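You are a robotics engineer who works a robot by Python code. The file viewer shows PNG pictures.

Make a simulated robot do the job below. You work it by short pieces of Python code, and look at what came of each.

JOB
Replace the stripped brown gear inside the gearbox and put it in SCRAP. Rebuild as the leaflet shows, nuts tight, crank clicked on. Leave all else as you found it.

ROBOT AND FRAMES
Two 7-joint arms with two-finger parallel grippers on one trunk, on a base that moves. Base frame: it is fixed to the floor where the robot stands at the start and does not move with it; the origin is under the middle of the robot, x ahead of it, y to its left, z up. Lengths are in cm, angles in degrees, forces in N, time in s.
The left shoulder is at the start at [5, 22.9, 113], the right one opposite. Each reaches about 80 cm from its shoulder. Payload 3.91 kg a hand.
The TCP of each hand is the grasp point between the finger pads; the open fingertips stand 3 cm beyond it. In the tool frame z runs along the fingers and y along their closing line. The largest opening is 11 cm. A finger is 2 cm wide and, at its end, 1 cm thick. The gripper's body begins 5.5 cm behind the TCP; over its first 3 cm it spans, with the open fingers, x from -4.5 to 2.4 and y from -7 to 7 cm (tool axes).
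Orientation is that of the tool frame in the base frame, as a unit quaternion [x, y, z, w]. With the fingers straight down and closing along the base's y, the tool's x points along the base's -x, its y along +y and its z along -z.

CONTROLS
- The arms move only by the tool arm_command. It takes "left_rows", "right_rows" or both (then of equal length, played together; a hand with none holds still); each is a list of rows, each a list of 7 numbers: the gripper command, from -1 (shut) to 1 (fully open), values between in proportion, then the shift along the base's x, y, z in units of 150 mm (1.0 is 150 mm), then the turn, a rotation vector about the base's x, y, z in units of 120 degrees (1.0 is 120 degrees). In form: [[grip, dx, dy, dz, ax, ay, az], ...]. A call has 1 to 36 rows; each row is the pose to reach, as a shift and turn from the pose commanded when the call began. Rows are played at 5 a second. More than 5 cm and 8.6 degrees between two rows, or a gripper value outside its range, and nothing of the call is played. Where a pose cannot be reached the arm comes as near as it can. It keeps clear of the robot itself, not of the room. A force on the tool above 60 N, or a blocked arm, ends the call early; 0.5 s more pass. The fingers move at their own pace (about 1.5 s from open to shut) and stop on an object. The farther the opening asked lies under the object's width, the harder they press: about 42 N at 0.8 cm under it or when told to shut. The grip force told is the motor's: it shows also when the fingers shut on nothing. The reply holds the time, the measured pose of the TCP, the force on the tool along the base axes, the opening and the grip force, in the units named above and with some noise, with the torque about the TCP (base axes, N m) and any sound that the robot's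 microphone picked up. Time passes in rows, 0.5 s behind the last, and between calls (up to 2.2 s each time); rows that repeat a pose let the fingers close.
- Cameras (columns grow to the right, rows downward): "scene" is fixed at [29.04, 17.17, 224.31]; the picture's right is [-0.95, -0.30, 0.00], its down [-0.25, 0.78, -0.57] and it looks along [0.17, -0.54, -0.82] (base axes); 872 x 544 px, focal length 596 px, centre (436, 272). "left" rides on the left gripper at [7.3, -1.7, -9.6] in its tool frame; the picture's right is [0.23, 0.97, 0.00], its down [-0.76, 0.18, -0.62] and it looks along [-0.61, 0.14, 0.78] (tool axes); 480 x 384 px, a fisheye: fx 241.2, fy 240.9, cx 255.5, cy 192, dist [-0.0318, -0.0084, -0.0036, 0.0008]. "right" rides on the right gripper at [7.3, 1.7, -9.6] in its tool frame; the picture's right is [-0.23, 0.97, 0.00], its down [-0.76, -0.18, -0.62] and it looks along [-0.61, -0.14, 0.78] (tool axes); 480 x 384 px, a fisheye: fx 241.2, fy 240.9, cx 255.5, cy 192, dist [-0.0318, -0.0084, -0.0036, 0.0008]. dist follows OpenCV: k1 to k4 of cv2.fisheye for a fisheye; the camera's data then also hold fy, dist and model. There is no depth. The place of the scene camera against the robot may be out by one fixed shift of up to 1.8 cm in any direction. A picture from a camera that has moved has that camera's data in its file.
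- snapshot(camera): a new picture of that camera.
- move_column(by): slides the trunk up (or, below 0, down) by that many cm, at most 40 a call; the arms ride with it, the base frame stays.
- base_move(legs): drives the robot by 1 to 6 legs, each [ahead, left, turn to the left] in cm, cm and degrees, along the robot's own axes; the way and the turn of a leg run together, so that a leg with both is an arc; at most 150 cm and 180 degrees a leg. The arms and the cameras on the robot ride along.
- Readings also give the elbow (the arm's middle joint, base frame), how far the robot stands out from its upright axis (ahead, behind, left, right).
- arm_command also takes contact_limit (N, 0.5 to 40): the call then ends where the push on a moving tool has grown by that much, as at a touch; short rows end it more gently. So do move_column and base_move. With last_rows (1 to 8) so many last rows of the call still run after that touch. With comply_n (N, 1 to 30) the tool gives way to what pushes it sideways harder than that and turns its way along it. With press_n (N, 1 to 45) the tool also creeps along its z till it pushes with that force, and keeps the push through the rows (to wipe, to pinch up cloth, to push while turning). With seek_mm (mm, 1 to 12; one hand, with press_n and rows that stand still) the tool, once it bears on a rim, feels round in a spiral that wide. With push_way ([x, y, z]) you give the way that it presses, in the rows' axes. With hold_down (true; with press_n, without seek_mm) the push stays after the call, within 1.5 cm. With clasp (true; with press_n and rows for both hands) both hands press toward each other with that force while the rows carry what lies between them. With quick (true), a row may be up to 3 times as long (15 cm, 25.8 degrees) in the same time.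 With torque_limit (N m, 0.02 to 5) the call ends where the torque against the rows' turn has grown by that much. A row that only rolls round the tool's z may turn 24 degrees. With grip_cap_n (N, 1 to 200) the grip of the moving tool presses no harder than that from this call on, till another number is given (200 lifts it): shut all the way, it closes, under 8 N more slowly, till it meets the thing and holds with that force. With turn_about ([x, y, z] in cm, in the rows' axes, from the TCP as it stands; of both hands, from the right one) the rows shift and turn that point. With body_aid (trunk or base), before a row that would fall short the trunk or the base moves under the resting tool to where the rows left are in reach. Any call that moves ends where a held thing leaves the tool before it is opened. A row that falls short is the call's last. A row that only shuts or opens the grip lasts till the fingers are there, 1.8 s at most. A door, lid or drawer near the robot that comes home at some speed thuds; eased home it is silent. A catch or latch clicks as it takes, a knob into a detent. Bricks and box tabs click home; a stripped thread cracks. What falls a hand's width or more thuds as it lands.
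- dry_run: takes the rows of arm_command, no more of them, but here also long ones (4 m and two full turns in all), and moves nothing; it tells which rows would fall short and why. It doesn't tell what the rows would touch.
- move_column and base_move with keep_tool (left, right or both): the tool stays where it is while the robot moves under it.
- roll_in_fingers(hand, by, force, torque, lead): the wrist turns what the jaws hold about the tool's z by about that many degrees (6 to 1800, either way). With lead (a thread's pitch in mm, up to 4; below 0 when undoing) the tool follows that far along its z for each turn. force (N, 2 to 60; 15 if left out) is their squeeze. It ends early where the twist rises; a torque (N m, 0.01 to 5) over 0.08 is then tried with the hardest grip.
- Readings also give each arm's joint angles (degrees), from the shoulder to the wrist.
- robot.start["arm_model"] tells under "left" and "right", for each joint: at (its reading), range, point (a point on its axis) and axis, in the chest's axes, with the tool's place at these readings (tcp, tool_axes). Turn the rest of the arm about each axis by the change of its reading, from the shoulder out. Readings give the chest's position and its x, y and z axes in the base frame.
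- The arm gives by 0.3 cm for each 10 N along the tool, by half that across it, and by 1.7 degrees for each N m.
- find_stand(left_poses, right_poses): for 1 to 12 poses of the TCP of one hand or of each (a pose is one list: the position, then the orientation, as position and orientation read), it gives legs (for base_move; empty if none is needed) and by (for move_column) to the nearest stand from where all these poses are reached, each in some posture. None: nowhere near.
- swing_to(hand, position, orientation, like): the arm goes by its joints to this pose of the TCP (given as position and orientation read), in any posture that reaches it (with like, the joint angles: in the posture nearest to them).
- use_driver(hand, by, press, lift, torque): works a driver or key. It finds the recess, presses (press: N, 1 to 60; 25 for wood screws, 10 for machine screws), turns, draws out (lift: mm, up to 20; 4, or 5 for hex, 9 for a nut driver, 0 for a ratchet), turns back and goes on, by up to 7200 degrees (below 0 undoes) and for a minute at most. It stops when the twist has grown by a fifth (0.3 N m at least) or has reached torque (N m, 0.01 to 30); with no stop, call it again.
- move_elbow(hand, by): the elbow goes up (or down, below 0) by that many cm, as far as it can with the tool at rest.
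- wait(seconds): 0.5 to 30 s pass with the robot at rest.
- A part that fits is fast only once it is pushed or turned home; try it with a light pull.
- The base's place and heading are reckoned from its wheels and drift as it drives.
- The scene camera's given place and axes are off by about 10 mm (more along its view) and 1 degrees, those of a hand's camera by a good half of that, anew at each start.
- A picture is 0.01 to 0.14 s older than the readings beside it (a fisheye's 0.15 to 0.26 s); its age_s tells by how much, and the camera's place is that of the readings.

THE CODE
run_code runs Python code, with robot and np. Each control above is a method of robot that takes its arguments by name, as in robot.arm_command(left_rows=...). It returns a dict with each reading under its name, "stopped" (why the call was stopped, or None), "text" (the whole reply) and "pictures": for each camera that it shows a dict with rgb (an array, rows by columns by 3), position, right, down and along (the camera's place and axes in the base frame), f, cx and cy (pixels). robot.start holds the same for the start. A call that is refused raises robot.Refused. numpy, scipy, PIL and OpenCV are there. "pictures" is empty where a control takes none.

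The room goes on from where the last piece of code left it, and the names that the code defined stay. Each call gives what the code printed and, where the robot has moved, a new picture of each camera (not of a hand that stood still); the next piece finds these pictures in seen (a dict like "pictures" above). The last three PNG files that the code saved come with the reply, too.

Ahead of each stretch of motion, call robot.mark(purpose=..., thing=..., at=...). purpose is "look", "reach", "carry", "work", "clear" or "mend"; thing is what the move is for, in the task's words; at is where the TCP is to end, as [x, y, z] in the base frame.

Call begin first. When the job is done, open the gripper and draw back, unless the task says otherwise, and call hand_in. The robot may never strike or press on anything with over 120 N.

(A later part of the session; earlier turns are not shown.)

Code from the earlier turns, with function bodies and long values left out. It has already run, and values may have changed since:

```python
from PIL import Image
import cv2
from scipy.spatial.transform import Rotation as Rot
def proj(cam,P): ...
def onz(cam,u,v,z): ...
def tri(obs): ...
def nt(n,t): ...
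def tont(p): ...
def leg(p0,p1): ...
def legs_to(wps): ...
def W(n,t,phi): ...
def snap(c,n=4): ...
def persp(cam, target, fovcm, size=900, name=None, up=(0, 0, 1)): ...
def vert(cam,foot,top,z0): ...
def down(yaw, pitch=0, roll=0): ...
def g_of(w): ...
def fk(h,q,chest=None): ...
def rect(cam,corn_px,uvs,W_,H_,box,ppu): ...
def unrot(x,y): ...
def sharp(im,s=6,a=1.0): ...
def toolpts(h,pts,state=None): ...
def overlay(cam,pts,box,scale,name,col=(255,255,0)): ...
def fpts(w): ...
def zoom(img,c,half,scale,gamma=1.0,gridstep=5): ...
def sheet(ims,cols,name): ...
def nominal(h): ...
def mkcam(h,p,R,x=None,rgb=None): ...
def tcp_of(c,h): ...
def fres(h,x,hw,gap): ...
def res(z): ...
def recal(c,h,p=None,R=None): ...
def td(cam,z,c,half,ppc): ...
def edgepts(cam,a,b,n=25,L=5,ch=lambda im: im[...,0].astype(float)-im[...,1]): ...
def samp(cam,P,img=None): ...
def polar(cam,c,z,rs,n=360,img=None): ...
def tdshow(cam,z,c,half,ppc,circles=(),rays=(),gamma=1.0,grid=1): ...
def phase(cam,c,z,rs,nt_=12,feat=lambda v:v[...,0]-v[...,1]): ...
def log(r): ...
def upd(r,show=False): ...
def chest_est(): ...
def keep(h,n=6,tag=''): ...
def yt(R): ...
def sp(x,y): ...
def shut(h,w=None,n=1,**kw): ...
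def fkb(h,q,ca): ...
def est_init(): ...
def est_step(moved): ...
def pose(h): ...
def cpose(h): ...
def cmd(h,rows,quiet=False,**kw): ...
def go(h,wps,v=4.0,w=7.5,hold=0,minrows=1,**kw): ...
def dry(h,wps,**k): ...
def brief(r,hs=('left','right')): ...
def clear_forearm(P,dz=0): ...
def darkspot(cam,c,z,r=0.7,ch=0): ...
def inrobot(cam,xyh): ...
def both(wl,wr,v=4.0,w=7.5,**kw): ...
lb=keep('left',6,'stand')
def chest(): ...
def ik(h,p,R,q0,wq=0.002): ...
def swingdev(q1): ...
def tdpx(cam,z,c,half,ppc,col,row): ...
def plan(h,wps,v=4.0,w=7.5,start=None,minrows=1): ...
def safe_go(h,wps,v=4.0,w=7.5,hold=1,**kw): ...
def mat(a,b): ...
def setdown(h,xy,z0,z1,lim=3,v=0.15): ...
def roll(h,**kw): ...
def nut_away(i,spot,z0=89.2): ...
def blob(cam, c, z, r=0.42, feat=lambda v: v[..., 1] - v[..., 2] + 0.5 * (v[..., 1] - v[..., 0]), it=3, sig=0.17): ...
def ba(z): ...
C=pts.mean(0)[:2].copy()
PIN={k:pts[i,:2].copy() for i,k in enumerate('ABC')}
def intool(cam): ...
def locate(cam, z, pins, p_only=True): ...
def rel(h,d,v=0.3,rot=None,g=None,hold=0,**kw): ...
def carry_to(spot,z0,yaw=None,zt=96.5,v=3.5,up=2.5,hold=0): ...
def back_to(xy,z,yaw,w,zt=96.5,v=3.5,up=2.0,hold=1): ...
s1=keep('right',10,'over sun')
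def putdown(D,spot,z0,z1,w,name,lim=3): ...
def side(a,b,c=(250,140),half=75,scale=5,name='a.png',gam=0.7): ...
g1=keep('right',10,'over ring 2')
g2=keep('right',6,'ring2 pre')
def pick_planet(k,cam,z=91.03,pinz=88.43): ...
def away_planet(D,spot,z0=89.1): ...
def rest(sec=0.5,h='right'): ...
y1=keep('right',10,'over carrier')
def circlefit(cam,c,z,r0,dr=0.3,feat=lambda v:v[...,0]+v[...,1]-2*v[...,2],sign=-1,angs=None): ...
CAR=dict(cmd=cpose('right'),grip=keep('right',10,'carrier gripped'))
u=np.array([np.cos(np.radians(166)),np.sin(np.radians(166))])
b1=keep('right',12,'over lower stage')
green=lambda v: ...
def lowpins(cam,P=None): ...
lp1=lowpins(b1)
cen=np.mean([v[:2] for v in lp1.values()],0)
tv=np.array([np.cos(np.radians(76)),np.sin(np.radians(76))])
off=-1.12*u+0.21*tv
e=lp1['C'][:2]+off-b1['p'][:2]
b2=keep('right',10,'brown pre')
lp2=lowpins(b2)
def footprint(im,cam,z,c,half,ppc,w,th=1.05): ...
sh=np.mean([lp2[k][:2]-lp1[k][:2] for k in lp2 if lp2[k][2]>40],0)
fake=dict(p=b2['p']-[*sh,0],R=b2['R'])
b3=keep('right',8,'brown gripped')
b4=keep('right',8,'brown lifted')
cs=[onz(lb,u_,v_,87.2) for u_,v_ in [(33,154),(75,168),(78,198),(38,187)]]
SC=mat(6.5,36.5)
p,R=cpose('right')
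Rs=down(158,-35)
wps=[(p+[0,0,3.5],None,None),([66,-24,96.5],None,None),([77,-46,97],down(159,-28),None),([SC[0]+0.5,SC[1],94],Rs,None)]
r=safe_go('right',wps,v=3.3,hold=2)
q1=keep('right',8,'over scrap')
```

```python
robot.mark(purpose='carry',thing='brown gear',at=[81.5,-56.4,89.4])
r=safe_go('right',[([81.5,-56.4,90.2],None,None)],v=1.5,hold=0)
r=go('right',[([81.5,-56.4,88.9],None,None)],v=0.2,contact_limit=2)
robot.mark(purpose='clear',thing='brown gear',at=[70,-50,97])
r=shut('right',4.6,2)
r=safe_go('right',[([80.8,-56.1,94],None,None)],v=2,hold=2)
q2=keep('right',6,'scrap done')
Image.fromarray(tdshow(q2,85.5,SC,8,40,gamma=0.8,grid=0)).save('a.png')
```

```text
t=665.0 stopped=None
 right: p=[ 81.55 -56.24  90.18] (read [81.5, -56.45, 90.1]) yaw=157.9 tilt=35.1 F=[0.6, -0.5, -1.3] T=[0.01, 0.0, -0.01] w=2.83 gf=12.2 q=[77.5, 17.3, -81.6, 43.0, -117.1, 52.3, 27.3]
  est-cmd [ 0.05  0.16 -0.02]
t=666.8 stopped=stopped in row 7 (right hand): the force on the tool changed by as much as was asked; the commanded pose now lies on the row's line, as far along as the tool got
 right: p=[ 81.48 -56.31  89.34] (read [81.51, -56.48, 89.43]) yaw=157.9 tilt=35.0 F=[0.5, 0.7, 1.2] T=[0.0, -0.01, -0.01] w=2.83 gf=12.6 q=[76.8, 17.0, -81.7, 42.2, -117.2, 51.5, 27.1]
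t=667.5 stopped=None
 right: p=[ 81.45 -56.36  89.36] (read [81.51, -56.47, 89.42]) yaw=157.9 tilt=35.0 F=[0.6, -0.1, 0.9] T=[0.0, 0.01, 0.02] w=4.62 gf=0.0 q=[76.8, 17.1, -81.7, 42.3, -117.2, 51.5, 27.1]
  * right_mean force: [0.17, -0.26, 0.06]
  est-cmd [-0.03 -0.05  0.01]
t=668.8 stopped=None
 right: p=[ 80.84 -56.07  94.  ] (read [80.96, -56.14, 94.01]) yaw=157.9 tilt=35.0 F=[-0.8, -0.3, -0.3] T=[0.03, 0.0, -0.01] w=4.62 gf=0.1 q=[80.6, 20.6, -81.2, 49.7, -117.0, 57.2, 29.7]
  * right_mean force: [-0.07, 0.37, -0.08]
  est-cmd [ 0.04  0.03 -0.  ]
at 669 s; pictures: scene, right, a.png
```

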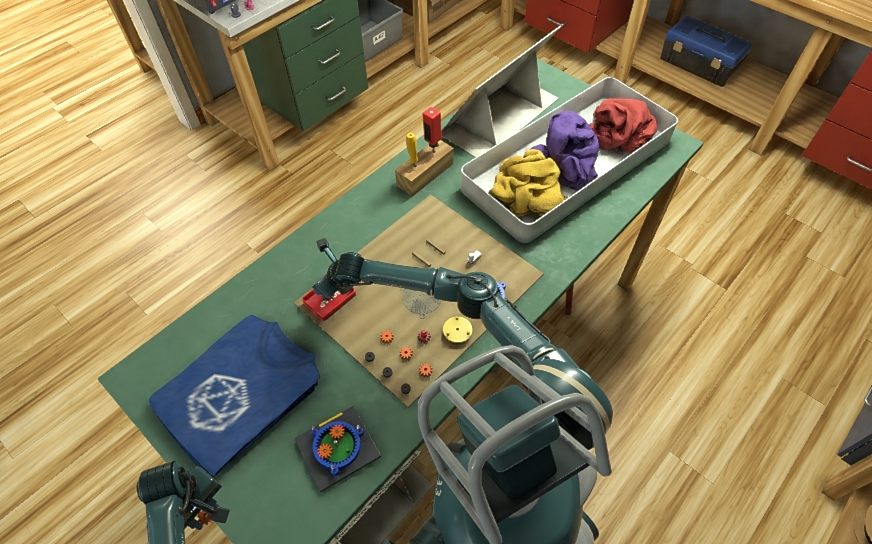

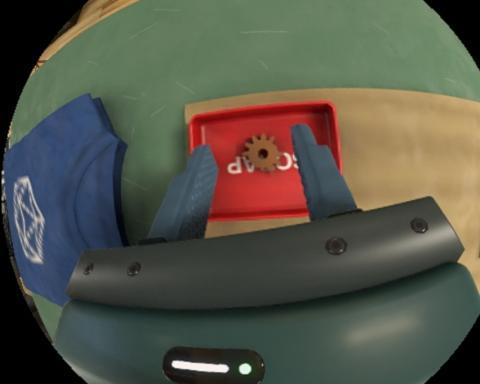

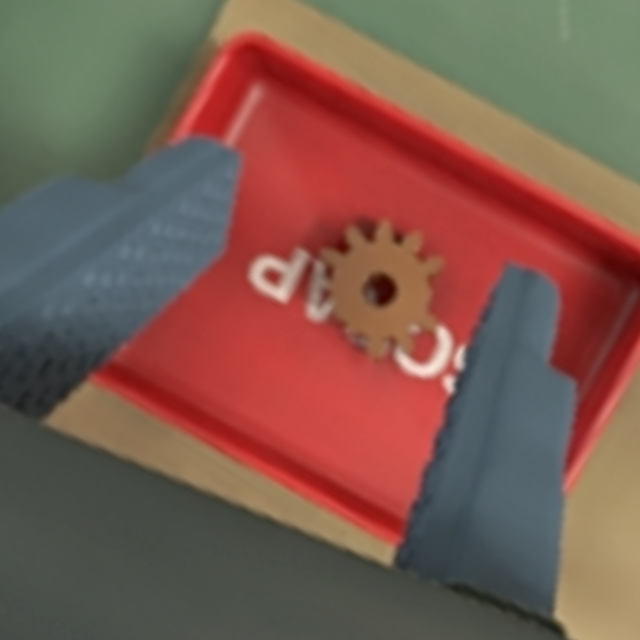

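```python
robot.mark(purpose='reach',thing='yellow carrier',at=[*CAR['rest'][0][:2],93])
r=safe_go('right',[([72,-55,97],down(175,-18),g_of(8.8)),([*(CAR['rest'][0][:2]+[3,0]),96],down(-134),None),([*CAR['rest'][0][:2],93],None,None)],v=4,hold=0)
robot.mark(purpose='carry',thing='spare gear',at=[*PIN['C'],90])
r=safe_go('left',[([65,-13.5,97],down(-14),None),([*PIN['C'],95],None,None),([*PIN['C'],93.6],None,None)],v=3.5,hold=3)
e1=keep('left',12,'spare over C'); print(lowpins(e1))
ti=mkcam('left',[0,0,0],Rot.from_quat([0,1,0,0]),rgb=e1['rgb'])
Image.fromarray(np.hstack([tdshow(e1,86.85,C,6,60,[(PIN[k],1.75) for k in PIN],gamma=0.65),tdshow(ti,-2.5,(0,0),3,120,[((0,0),1.75),((0,0),0.4)],[((0,0),15+30*k,1,2) for k in range(12)],gamma=0.65)])).save('a.png')
```

```text
t=671.8 stopped=None
 right: p=[ 45.57 -55.28  93.02] (read [45.68, -55.28, 93.13]) yaw=-133.8 tilt=0.4 F=[-0.5, 0.3, 0.1] T=[0.0, 0.01, 0.02] w=8.77 gf=0.0 q=[77.1, 71.2, -81.0, 112.2, -94.8, 88.9, -31.7]
  est-cmd [-0.11  0.07  0.02]
t=674.9 stopped=None
 left: p=[ 62.74 -17.79  93.54] (read [62.83, -17.85, 93.59]) yaw=-14.1 tilt=0.1 F=[0.2, -0.5, 0.0] T=[0.0, 0.01, 0.01] w=3.24 gf=24.4 q=[107.5, 26.4, -114.8, 111.6, -81.0, 68.9, -87.7]
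  * left_mean force: [-0.33, -0.07, -0.62]
  est-cmd [-0.    0.06 -0.06]
{'A': array([ 67.491, -16.462, 136.25 ]), 'B': array([ 66.626, -21.701,   2.   ]), 'C': array([ 62.448, -18.16 , 122.   ])}
at 675 s; pictures: scene, right, left, a.png
```

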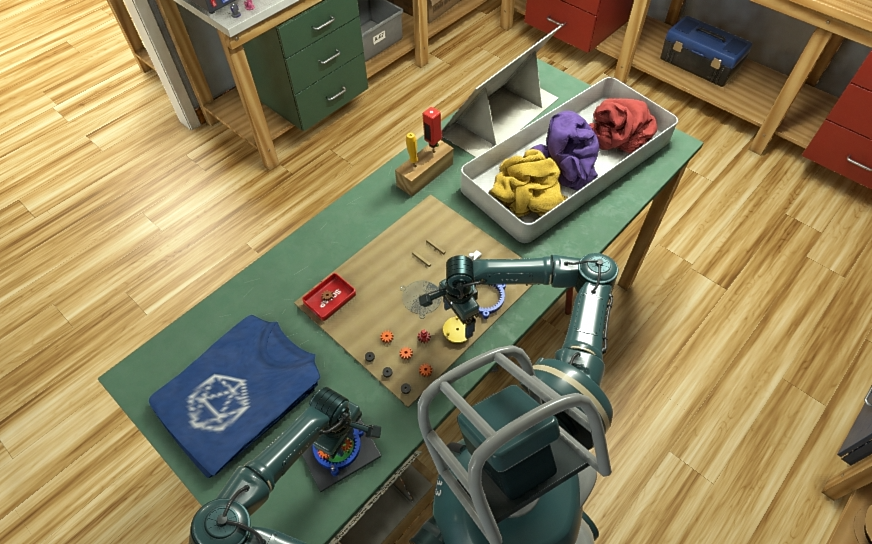

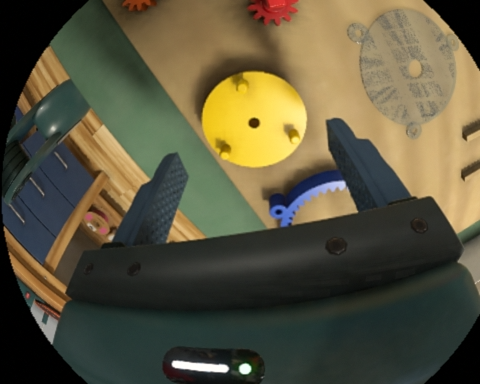

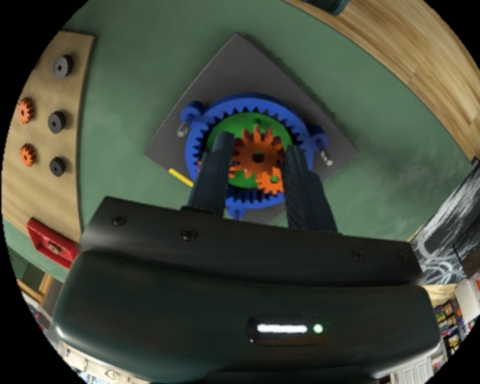

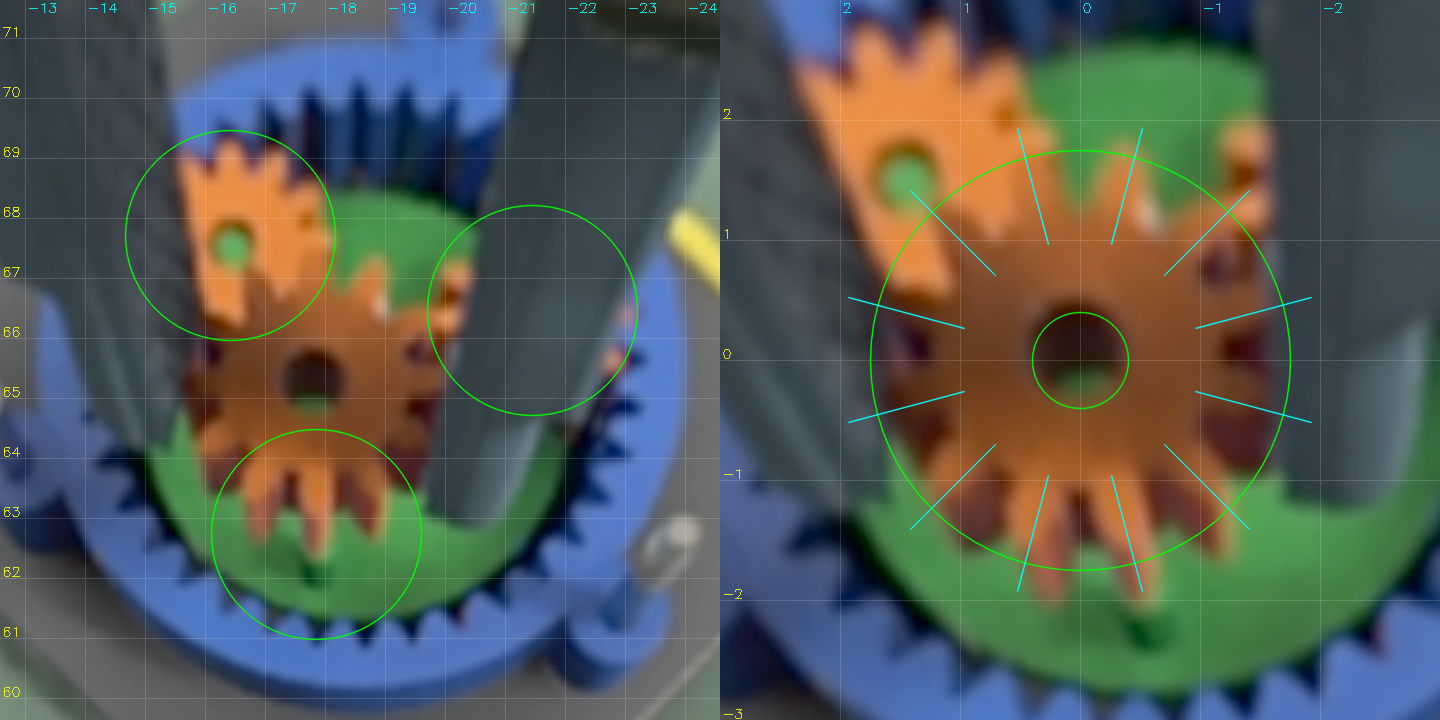

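```python
from scipy.optimize import minimize
def ringfit(cam,z,c0=None,ph0=6.2,free_z=True,show=None,fixph=False,excl=None):
    # fit the top face of a ring (teeth tips r=4.27, roots r=4.80); returns centre, z, tooth phase as seen by this camera
    c0=C if c0 is None else np.array(c0[:2])
    img=cam['rgb'].astype(np.float32); R_,G_,B_=img[...,0],img[...,1],img[...,2]
    F=np.where(B_>R_+12,B_,np.minimum(B_,0.6*B_))[...,None].copy()
    rs=np.arange(4.12,5.1,0.04); a=np.radians(np.arange(0,360,0.5)); RR,AA=np.meshgrid(rs,a,indexing='ij')
    t=np.abs(((np.degrees(AA)+5)%10)-5)/5; edge=4.27+0.53*np.clip((t-0.12)/0.76,0,1)
    M=1/(1+np.exp(-(RR-edge)/0.06))
    def sample(x,im): 
        A2=AA+np.radians(x[3]); return samp(cam,np.stack([x[0]+RR*np.cos(A2),x[1]+RR*np.sin(A2),np.full_like(RR,x[2])],-1),im)
    x0=np.array([*c0,z,ph0]); v=sample(x0,img)
    seg=(np.arange(len(a))+10)//20%36
    solid=(RR>4.9)
    blue=(v[...,2]>v[...,0]+25)&(v[...,2]>60)&(v[...,2]>v[...,1]*1.2)
    orange=(v[...,0]>v[...,2]+30)&(v[...,0]>v[...,1])
    good=[k for k in range(36) if blue[:,seg==k][solid[:,seg==k]].mean()>0.7 and orange[:,seg==k].mean()<0.02 and (excl is None or not excl(ph0+10*k))]
    def ncc(x):
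        s_=sample(x,F)[...,0]; o=[]
        for k in good:
            A_=s_[:,seg==k].ravel(); B2=M[:,seg==k].ravel(); A_=A_-A_.mean(); B2=B2-B2.mean(); o.append(A_@B2/np.sqrt((A_@A_+1e-6)*(B2@B2)))
        return np.array(o)
    idx=[0,1]+([2] if free_z else [])+([] if fixph else [3]); sc=np.array([0.08,0.08,0.1,1.0])[idx]
    def full(y): x=x0.copy(); x[idx]+=y*sc; return x
    def cost(y): return -np.mean(np.maximum(ncc(full(y)),0)**3)
    y=np.zeros(len(idx))
    for _ in range(2): y=minimize(cost,y,method='Nelder-Mead',options=dict(xatol=0.01,fatol=1e-6,initial_simplex=np.vstack([y,y+np.eye(len(idx))]))).x
    x=full(y); n_=ncc(x)
    return x,len(good),round(float(np.median(n_)),2)
for nm,c in (('b1',b1),('b2',b2),('b4',b4),('y1',y1),('e1',e1)): print(nm,*ringfit(c,86.95))
for nm,c in (('g1',g1),('s1',s1),('g2',g2)): print(nm,*ringfit(c,88.55))
```

```text
b1 [ 65.576 -18.584  86.763   6.128] 21 0.98
b2 [ 65.582 -18.57   86.826   6.077] 18 0.98
b4 [ 65.61  -18.537  86.823   6.23 ] 16 0.97
y1 [ 65.554 -18.654  86.737   6.006] 16 0.98
e1 [ 65.7   -18.612  86.643   5.781] 26 0.95
g1 [ 65.577 -18.587  88.452   6.   ] 21 0.97
s1 [ 65.567 -18.664  88.562   5.949] 21 0.97
g2 [ 65.544 -18.598  88.459   6.081] 21 0.97
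at 675 s; pictures: none, as the robot has not moved
```

```python
robot.mark(purpose='carry',thing='spare gear',at=[*PIN['C'],90])
r=rel('left',[-0.085,-0.145,-2.85],v=1.0,hold=3)
e2=keep('left',12,'spare pre'); rf=ringfit(e2,86.7); print(rf)
rf2=ringfit(e2,86.66,free_z=False); print(rf2, lowpins(e2))
Image.fromarray(tdshow(e2,86.8,C+[-1.5,0],6,75,[(PIN['C'],0.3)],gamma=0.65)).save('a.png')
```

```text
t=677.1 stopped=None
 left: p=[ 62.59 -17.86  90.77] (read [62.68, -17.79, 90.77]) yaw=-14.1 tilt=0.1 F=[-1.0, 0.2, 0.2] T=[0.02, -0.04, 0.02] w=3.24 gf=24.7 q=[105.3, 25.0, -117.5, 111.0, -83.9, 65.8, -86.5]
  * left_mean force: [0.06, 0.03, 0.0]
  est-cmd [-0.06  0.13  0.02]
(array([ 65.556, -18.472,  86.864,   5.888]), 13, 0.95)
(array([ 65.685, -18.489,  86.66 ,   5.906]), 13, 0.94) {'A': array([ 67.468, -16.354, 144.   ]), 'B': array([ 66.27 , -21.656,   2.   ]), 'C': array([ 63.17 , -17.843,  74.   ])}
at 677 s; pictures: scene, left, a.png
```

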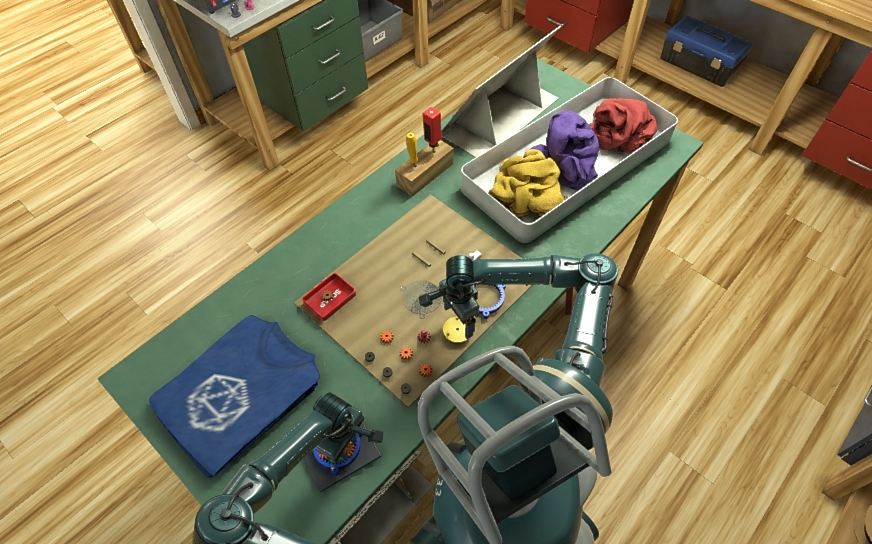

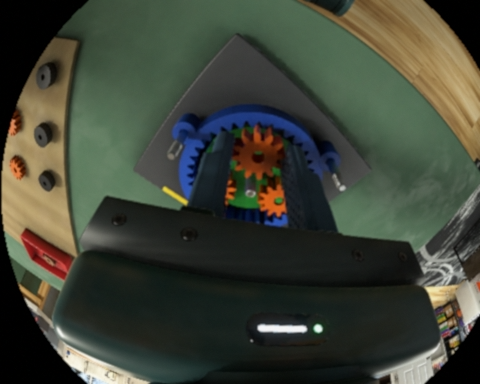

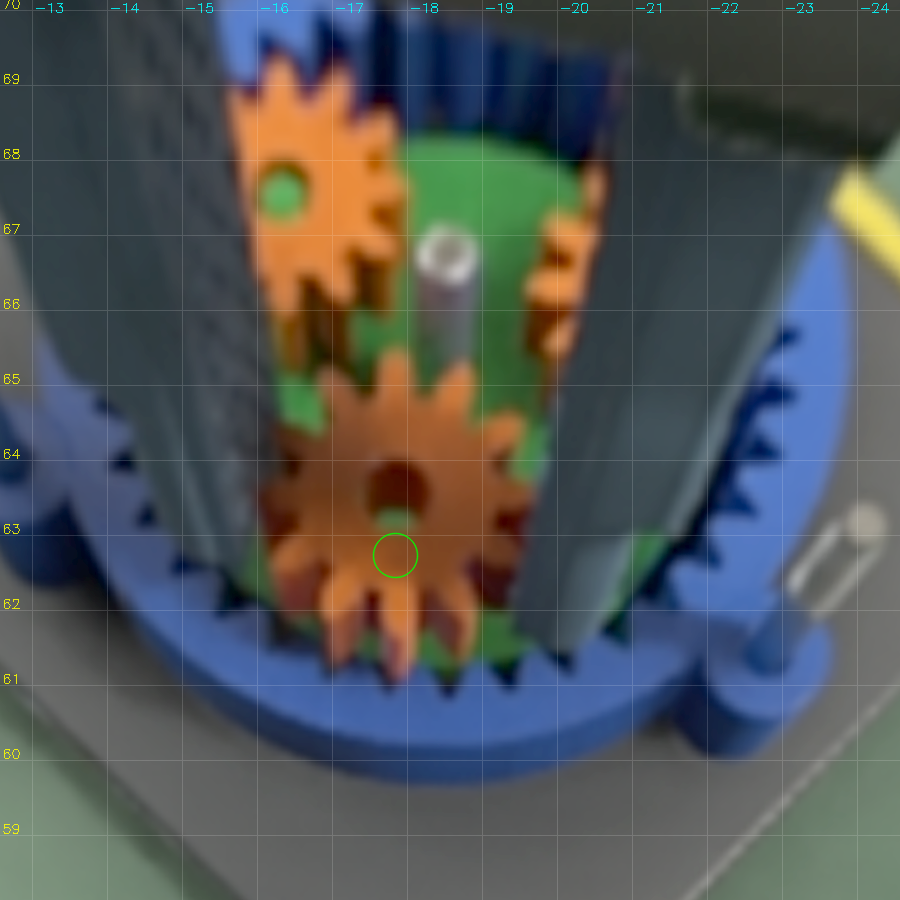

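```python
p,R=cpose('left')
r=go('left',[(p+[0.04,0.055,-0.15],None,None),(p+[0.04,0.055,-1.2],None,None)],v=0.1,contact_limit=3)
e3=keep('left',10,'spare in')
side(e2,e3,c=(258,145),half=50,scale=7)
```

```text
t=680.2 stopped=stopped in row 13 (left hand): the force on the tool changed by as much as was asked; the commanded pose now lies on the row's line, as far along as the tool got
 left: p=[ 62.59 -17.89  89.88] (read [62.65, -17.86, 90.0]) yaw=-14.1 tilt=0.1 F=[0.7, 0.9, 0.5] T=[-0.01, 0.0, 0.0] w=3.24 gf=24.2 q=[104.2, 24.7, -118.0, 110.6, -85.0, 65.1, -86.2]
at 680 s; pictures: scene, left, a.png
```

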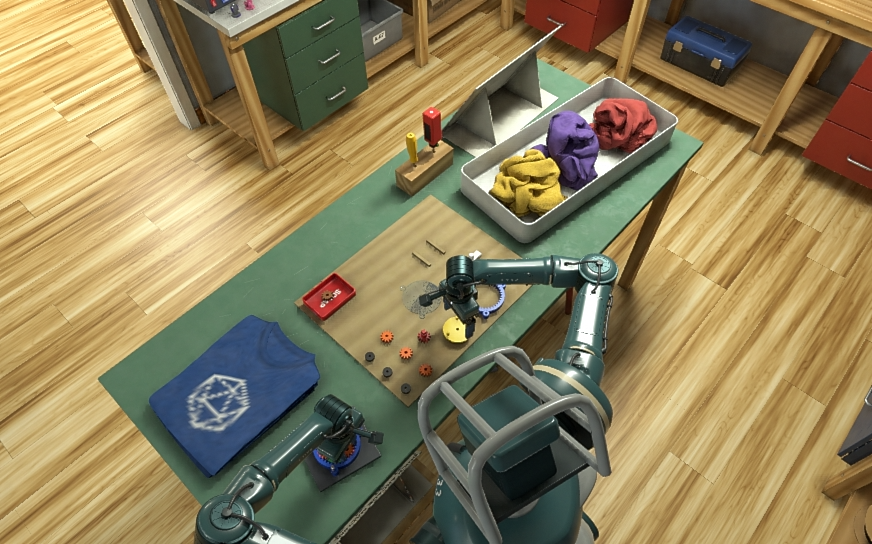

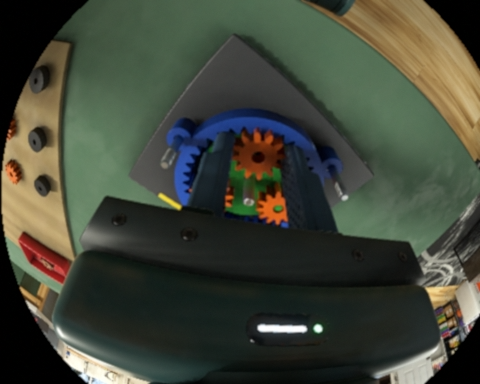

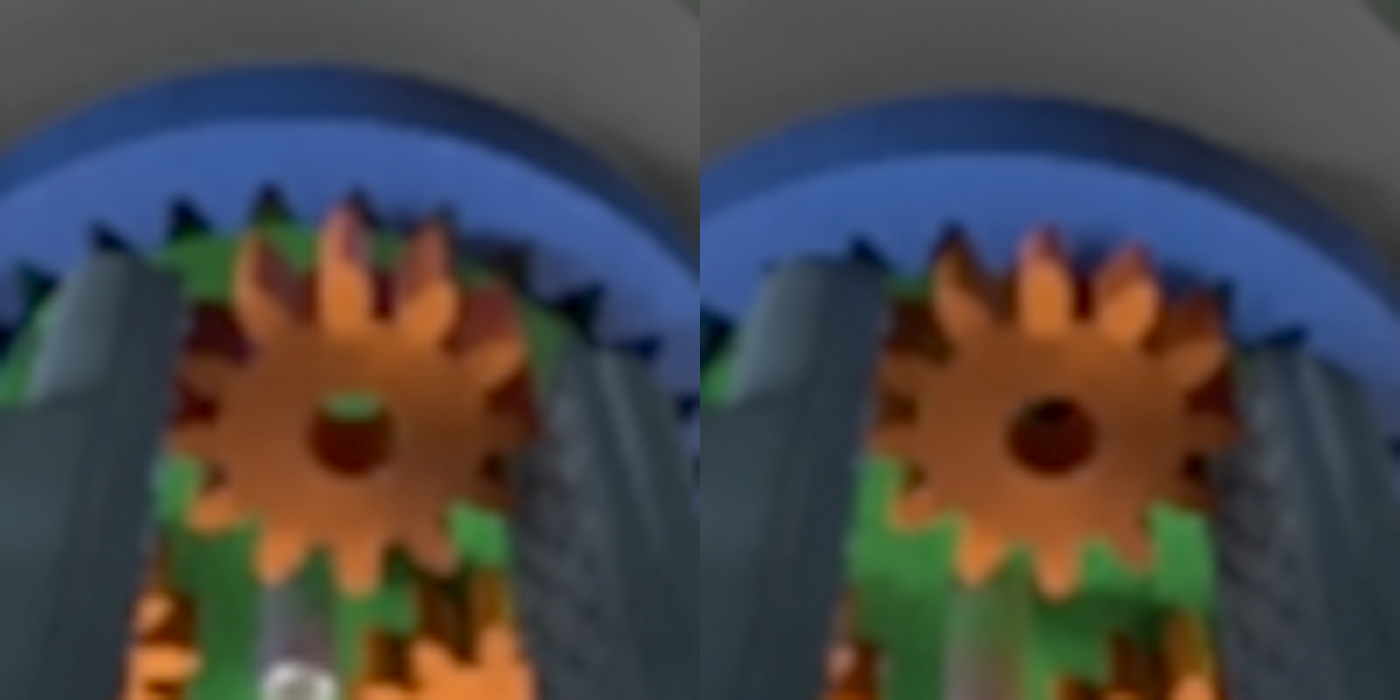

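```python
robot.mark(purpose='clear',thing='spare gear',at=[*PIN['C'],94])
r=shut('left',4.2,2,quiet=True)
r=rel('left',[0,0,3.6],v=1.5,g=g_of(8),hold=3)
e4=keep('left',12,'spare seated'); print(lowpins(e4),ringfit(e4,86.7))
Image.fromarray(tdshow(e4,86.75,C,6,75,gamma=0.65)).save('a.png')
```

```text
t=682.5 stopped=None
 left: p=[ 62.61 -17.86  92.85] (read [62.83, -17.94, 92.9]) yaw=-14.1 tilt=0.2 F=[0.6, 0.0, -14.7] T=[0.07, 0.01, -0.02] w=7.77 gf=0.1 q=[107.1, 26.0, -115.3, 111.4, -81.2, 68.3, -87.6]
  * left_mean force: [1.05, -0.41, -14.96]
  est-cmd [ 0.03  0.04 -0.63]
{'A': array([ 67.65, -16.41, 145.  ]), 'B': array([ 66.381, -21.503, 154.   ]), 'C': array([ 62.762, -17.872,  85.   ])} (array([ 65.87 , -18.622,  86.63 ,   5.363]), 20, 0.9)
at 683 s; pictures: scene, left, a.png
```

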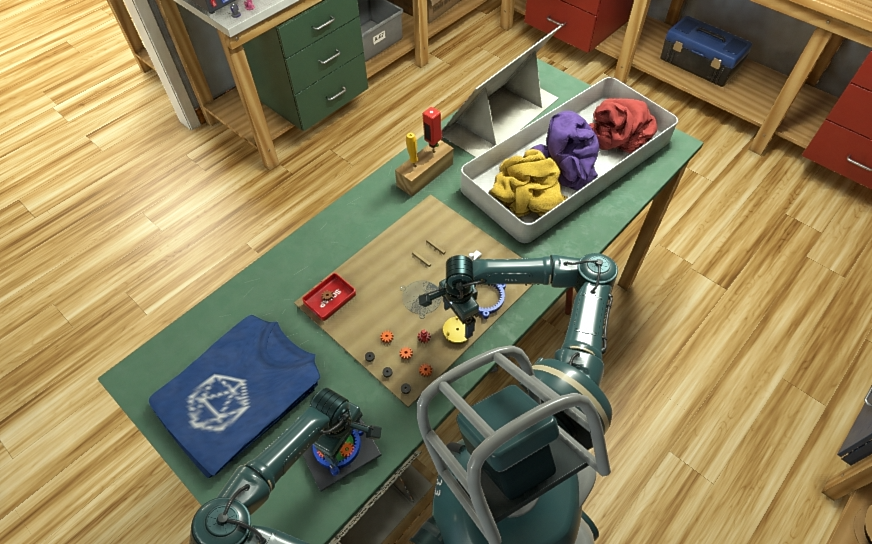

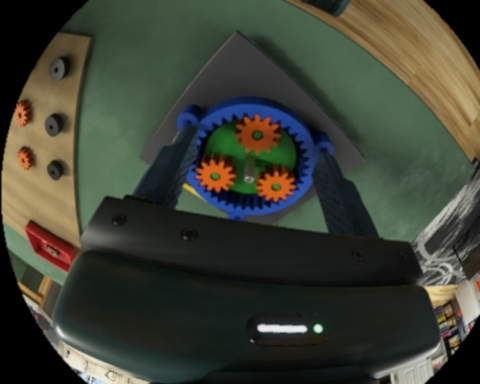

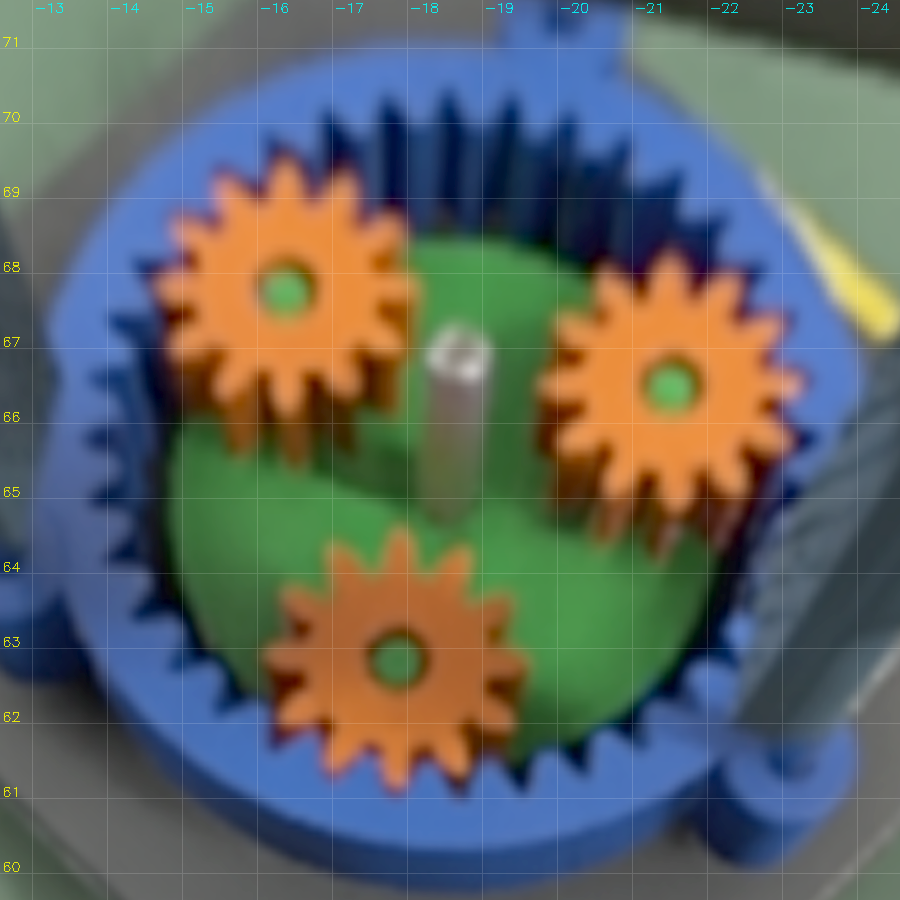

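```python
robot.mark(purpose='mend',thing='spare gear',at=[*PIN['C'],92.8])
r=rel('left',[0,0,-0.62],v=0.2,hold=1)
r=shut('left',6.0,2)
e5=keep('left',10,'relieved'); print(lowpins(e5),ringfit(e5,86.7))
side(e4,e5,c=(255,140),half=125,scale=3)
```

```text
t=683.9 stopped=None
 left: p=[ 62.51 -17.82  92.51] (read [62.49, -17.78, 92.53]) yaw=-13.9 tilt=0.3 F=[-3.7, 0.1, -11.0] T=[0.13, 0.06, 0.06] w=7.77 gf=0.0 q=[106.6, 25.8, -115.6, 111.4, -81.7, 68.0, -87.1]
  est-cmd [-0.08  0.07 -0.35]
t=685.1 stopped=None
 left: p=[ 62.64 -17.82  92.8 ] (read [62.68, -17.87, 92.86]) yaw=-14.3 tilt=0.3 F=[-0.7, 0.1, 0.3] T=[-0.01, 0.01, 0.02] w=5.95 gf=0.0 q=[106.8, 26.2, -115.3, 111.5, -81.6, 68.1, -87.7]
  * left_mean force: [-0.93, 0.08, -1.34]
  est-cmd [ 0.05  0.07 -0.06]
{'A': array([ 67.284, -16.38 , 141.   ]), 'B': array([ 66.075, -21.333, 151.   ]), 'C': array([ 62.398, -17.824, 112.   ])} (array([ 65.537, -18.522,  86.548,   5.743]), 15, 0.96)
at 685 s; pictures: scene, left, a.png
```

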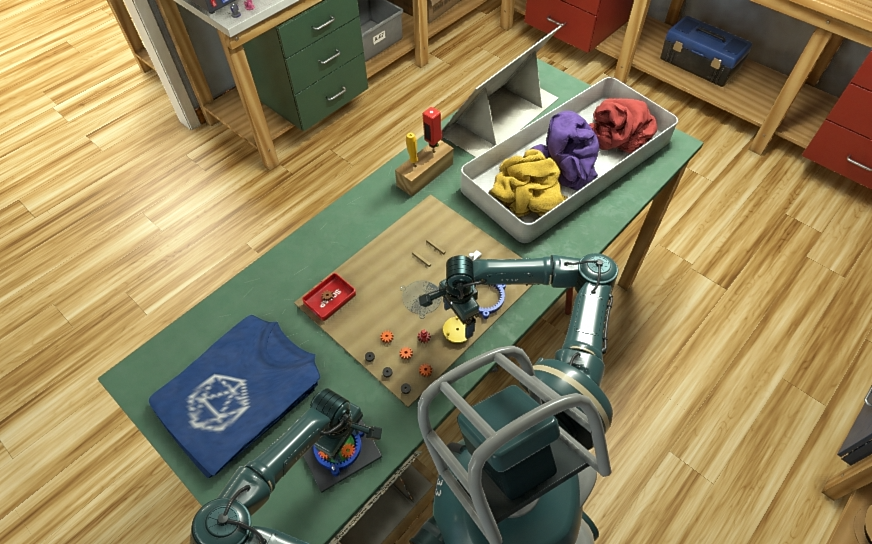

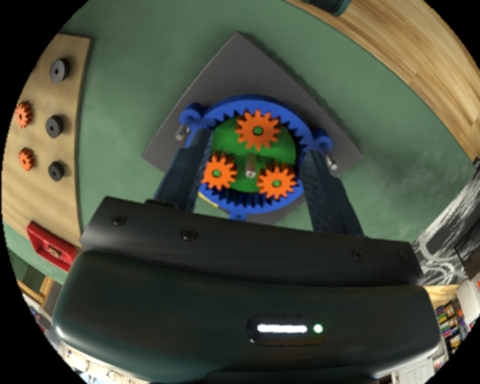

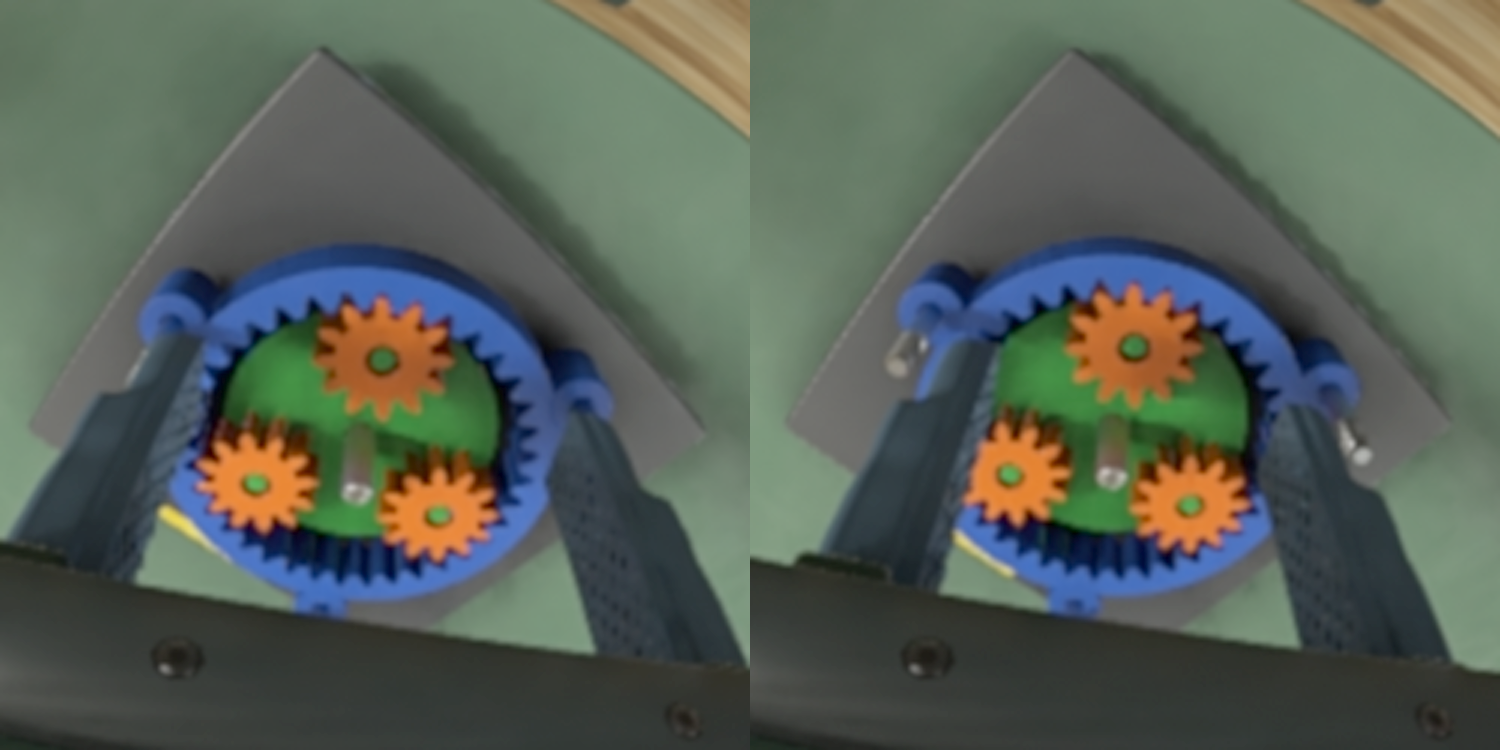

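```python
lp5=lowpins(e5); print([phase(e5,lp5[k],86.85,[1.35,1.45,1.55],feat=lambda v:v[...,0]) for k in lp5])
pk=[*nt(70,-40),103]
robot.mark(purpose='clear',thing='spare gear',at=pk)
p,R=cpose('left')
r=safe_go('left',[(p+[0,0,3.5],None,None),([70,-8,101],None,1.0),(pk,down(-20),None)],v=3.5,hold=0)
# right hand: over the carrier
def toolcam(cam): return mkcam('right',[0,0,0],Rot.from_quat([0,1,0,0]),rgb=cam['rgb'])
def inhand_circle(cam,zt,r0,**k): return circlefit(toolcam(cam),(0,0),-zt,r0,**k)
def toworld(cam,d):
    y=np.radians(yt(cam['R'])[0]); return np.array([d[0]*np.cos(y)-d[1]*np.sin(y),d[0]*np.sin(y)+d[1]*np.cos(y)])
for k in ('grip','up','down','rel'): print(k,inhand_circle(CAR[k],2.68,3.82))
w0=keep('right',10,'over carrier rest'); ztop=CAR['rest'][0][2]-2.68
cf=circlefit(w0,CAR['rest'][0],ztop,3.82); print(cf,CAR['rest'][0],w0['p'])
```

```text
[(np.float64(0.8753028569061088), np.float64(28.532670828591627)), (np.float64(0.7426201485142397), np.float64(25.626057188766396)), (np.float64(28.8568952227771), np.float64(26.698435882643516))]
t=688.1 stopped=None
 left: p=[ 80.32   6.73 102.99] (read [80.39, 6.71, 103.08]) yaw=-20.2 tilt=0.3 F=[0.7, 0.9, 0.9] T=[0.0, -0.03, -0.01] w=10.94 gf=0.0 q=[121.0, 67.0, -116.4, 99.5, -77.9, 90.4, -144.1]
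  est-cmd [-0.02  0.06 -0.01]
grip (array([-0.06 ,  0.002]), np.float64(3.8284423961621874), 158, 0.025659128314651728)
up (array([-0.075,  0.002]), np.float64(3.8048964159618244), 165, 0.018067078074927627)
down (array([-0.082,  0.009]), np.float64(3.8133196321221168), 163, 0.023496689095115788)
rel (array([-0.083,  0.012]), np.float64(3.813090375061905), 152, 0.018360591653841563)
(array([ 45.741, -55.286]), np.float64(3.7783246787217055), 159, 0.02201827721244125) [ 45.678 -55.354  88.963] [ 45.592 -55.313  93.019]
at 688 s; pictures: scene, left
```

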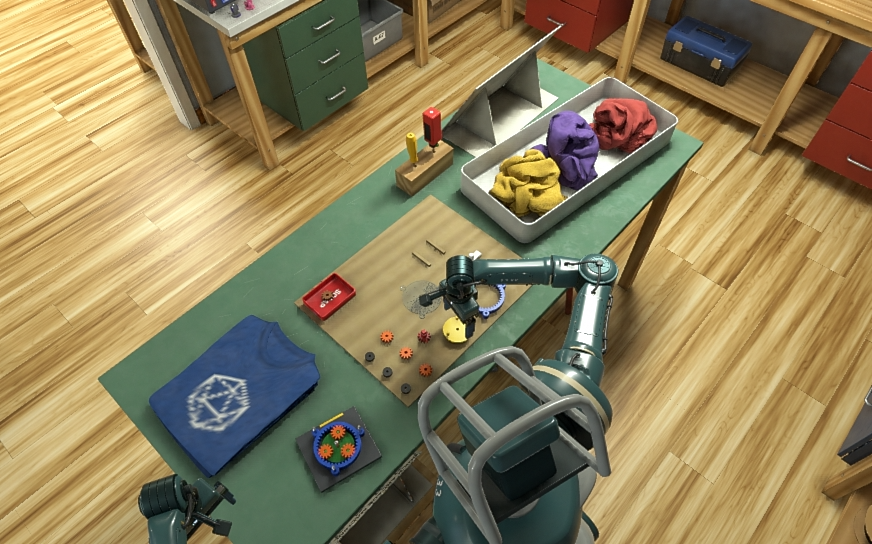

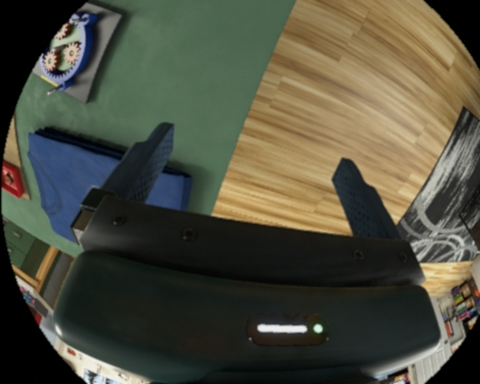

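```python
robot.mark(purpose='reach',thing='yellow carrier',at=[45.64,-55.37,88.95])
r=rel('right',[45.64-45.592,-55.37+55.313,88.94-93.019],v=1.6,hold=2,quiet=True)
w1=keep('right',8,'carrier regrip pre'); ic=inhand_circle(w1,2.68,3.82); print(ic)
assert abs(ic[1]-3.815)<0.05 and np.abs(ic[0]).max()<0.25
r=shut('right',None,2,grip_cap_n=22)
robot.mark(purpose='carry',thing='yellow carrier',at=[*C,90.1])
r=carry_to(C,93.0,yaw=-134,zt=97,up=2.5,v=3.3,hold=3)
w2=keep('right',12,'carrier over pin'); print(inhand_circle(w2,2.68,3.82))
print('now',ringfit(w2,86.8),'then',ringfit(CAR['up'],86.8))
side(CAR['up'],w2,half=110,scale=3.3)
```

```text
(array([-0.19 ,  0.029]), np.float64(3.790397348337529), 146, 0.016513447276194613)
t=690.7 stopped=None
 right: p=[ 45.66 -55.41  88.89] (read [45.69, -55.38, 89.02]) yaw=-133.8 tilt=0.3 F=[-0.2, -0.4, 0.0] T=[0.0, 0.02, 0.0] w=7.5 gf=19.0 q=[72.9, 70.4, -82.8, 110.7, -98.3, 83.9, -32.0]
  * right_mean force: [0.14, 0.07, -0.09]
  est-cmd [-0.06  0.   -0.03]
t=694.8 stopped=None
 right: p=[ 65.61 -18.46  93.01] (read [65.72, -18.5, 93.1]) yaw=-133.8 tilt=0.4 F=[-0.5, -0.4, -0.6] T=[-0.01, -0.01, 0.01] w=7.5 gf=19.1 q=[81.0, 0.1, -85.5, 81.6, -99.2, 93.1, 8.5]
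  * right_mean force: [-0.11, -0.15, -0.35]
  est-cmd [-0.03  0.11  0.01]
(array([-0.185,  0.02 ]), np.float64(3.7836145213176775), 165, 0.025088681087055826)
now (array([ 65.351, -18.536,  86.744,   6.259]), 10, 0.96) then (array([ 65.567, -18.591,  86.778,   6.149]), 10, 0.96)
at 695 s; pictures: scene, right, a.png
```

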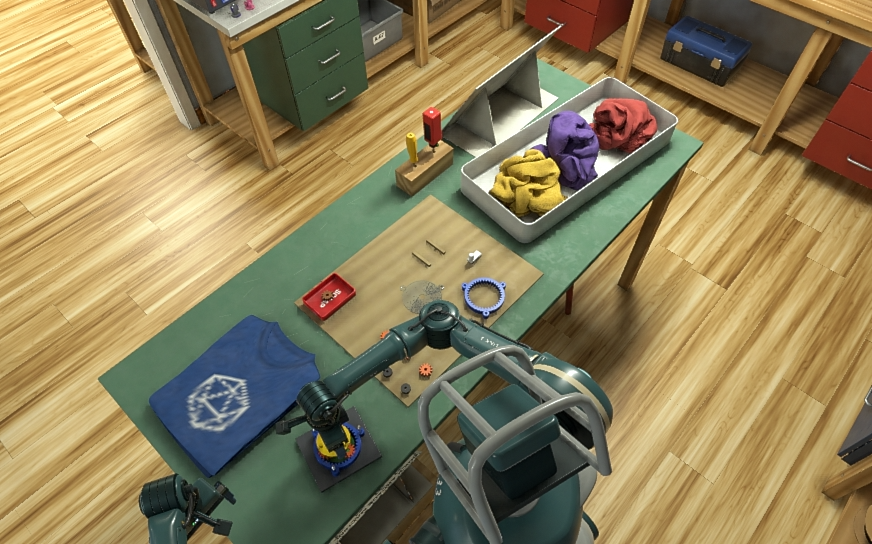

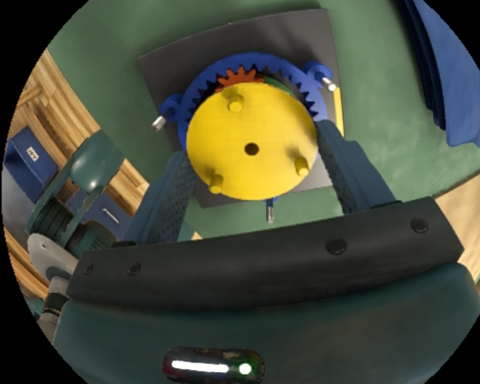

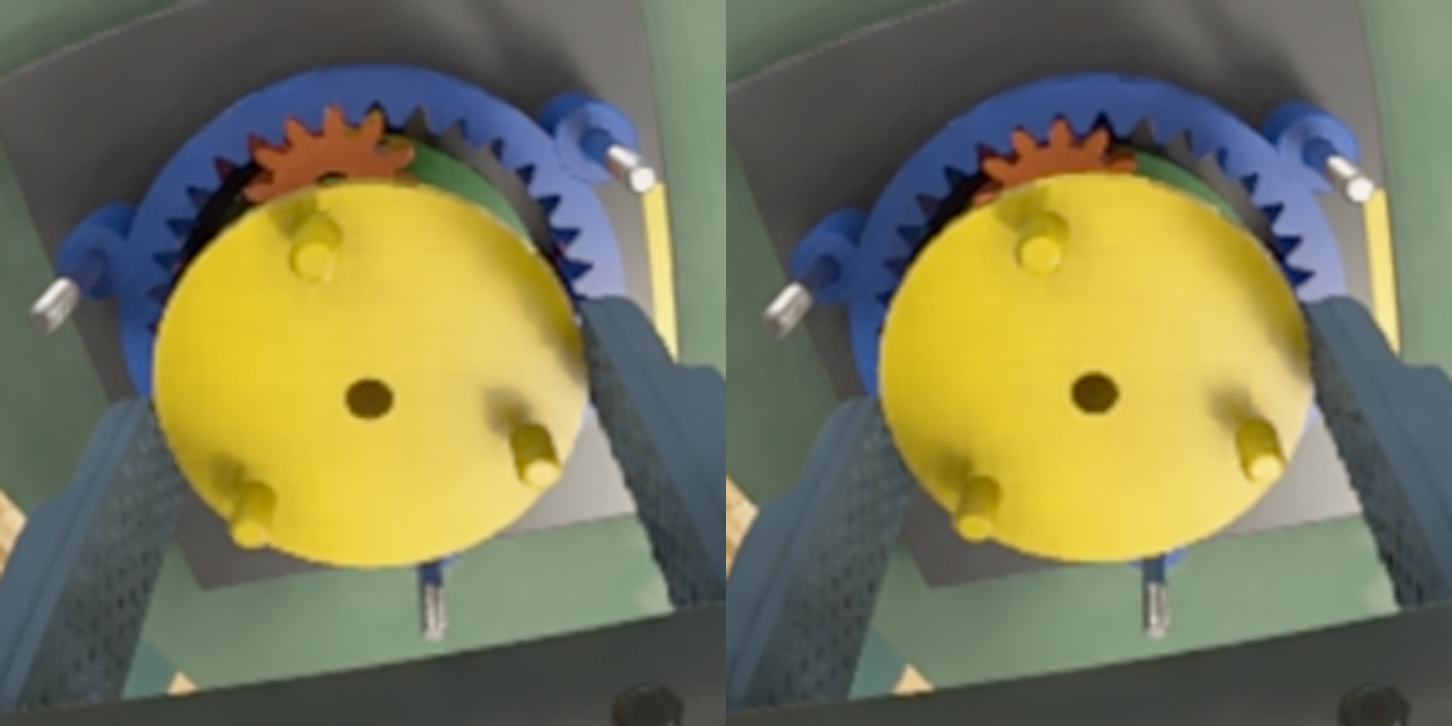

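```python
C_old=C.copy(); C=np.array([65.43,-18.50]); dC=C-C_old
BIAS=np.array([0.07,0.04])
def axis_seen(cam,z):
    x,n_,q_=ringfit(cam,z,c0=C-BIAS,free_z=False); return x[:2]+BIAS,x[3],n_,q_
r=rel('right',[-0.30,-0.13,-0.15],v=0.2,hold=2,quiet=True)
w3=keep('right',10,'carrier aligned'); ax=axis_seen(w3,86.78); part=w3['p'][:2]+toworld(w3,[-0.157,0.02]); e=ax[0]-part; print(ax,part,e)
assert np.abs(e).max()<0.2
p,R=cpose('right')
r=go('right',[(p+[*e,-0.15],None,None),(p+[*e,-3.1],None,None)],v=0.17,contact_limit=3)
w4=keep('right',10,'carrier in')
side(CAR['grip'],w4,half=110,scale=3.3)
```

```text
(array([ 65.474, -18.502]), np.float64(6.2125293110847535), 10, 0.97) [ 65.374 -18.491] [ 0.1   -0.011]
t=700.2 stopped=stopped in row 20 (right hand): the force on the tool changed by as much as was asked; the commanded pose now lies on the row's line, as far along as the tool got
 right: p=[ 65.37 -18.64  90.09] (read [65.39, -18.61, 90.06]) yaw=-133.9 tilt=0.3 F=[-1.0, -0.4, 0.6] T=[0.03, 0.02, -0.02] w=7.5 gf=18.9 q=[78.5, 0.6, -87.8, 81.6, -101.4, 90.4, 8.4]
at 700 s; pictures: scene, right, a.png
```

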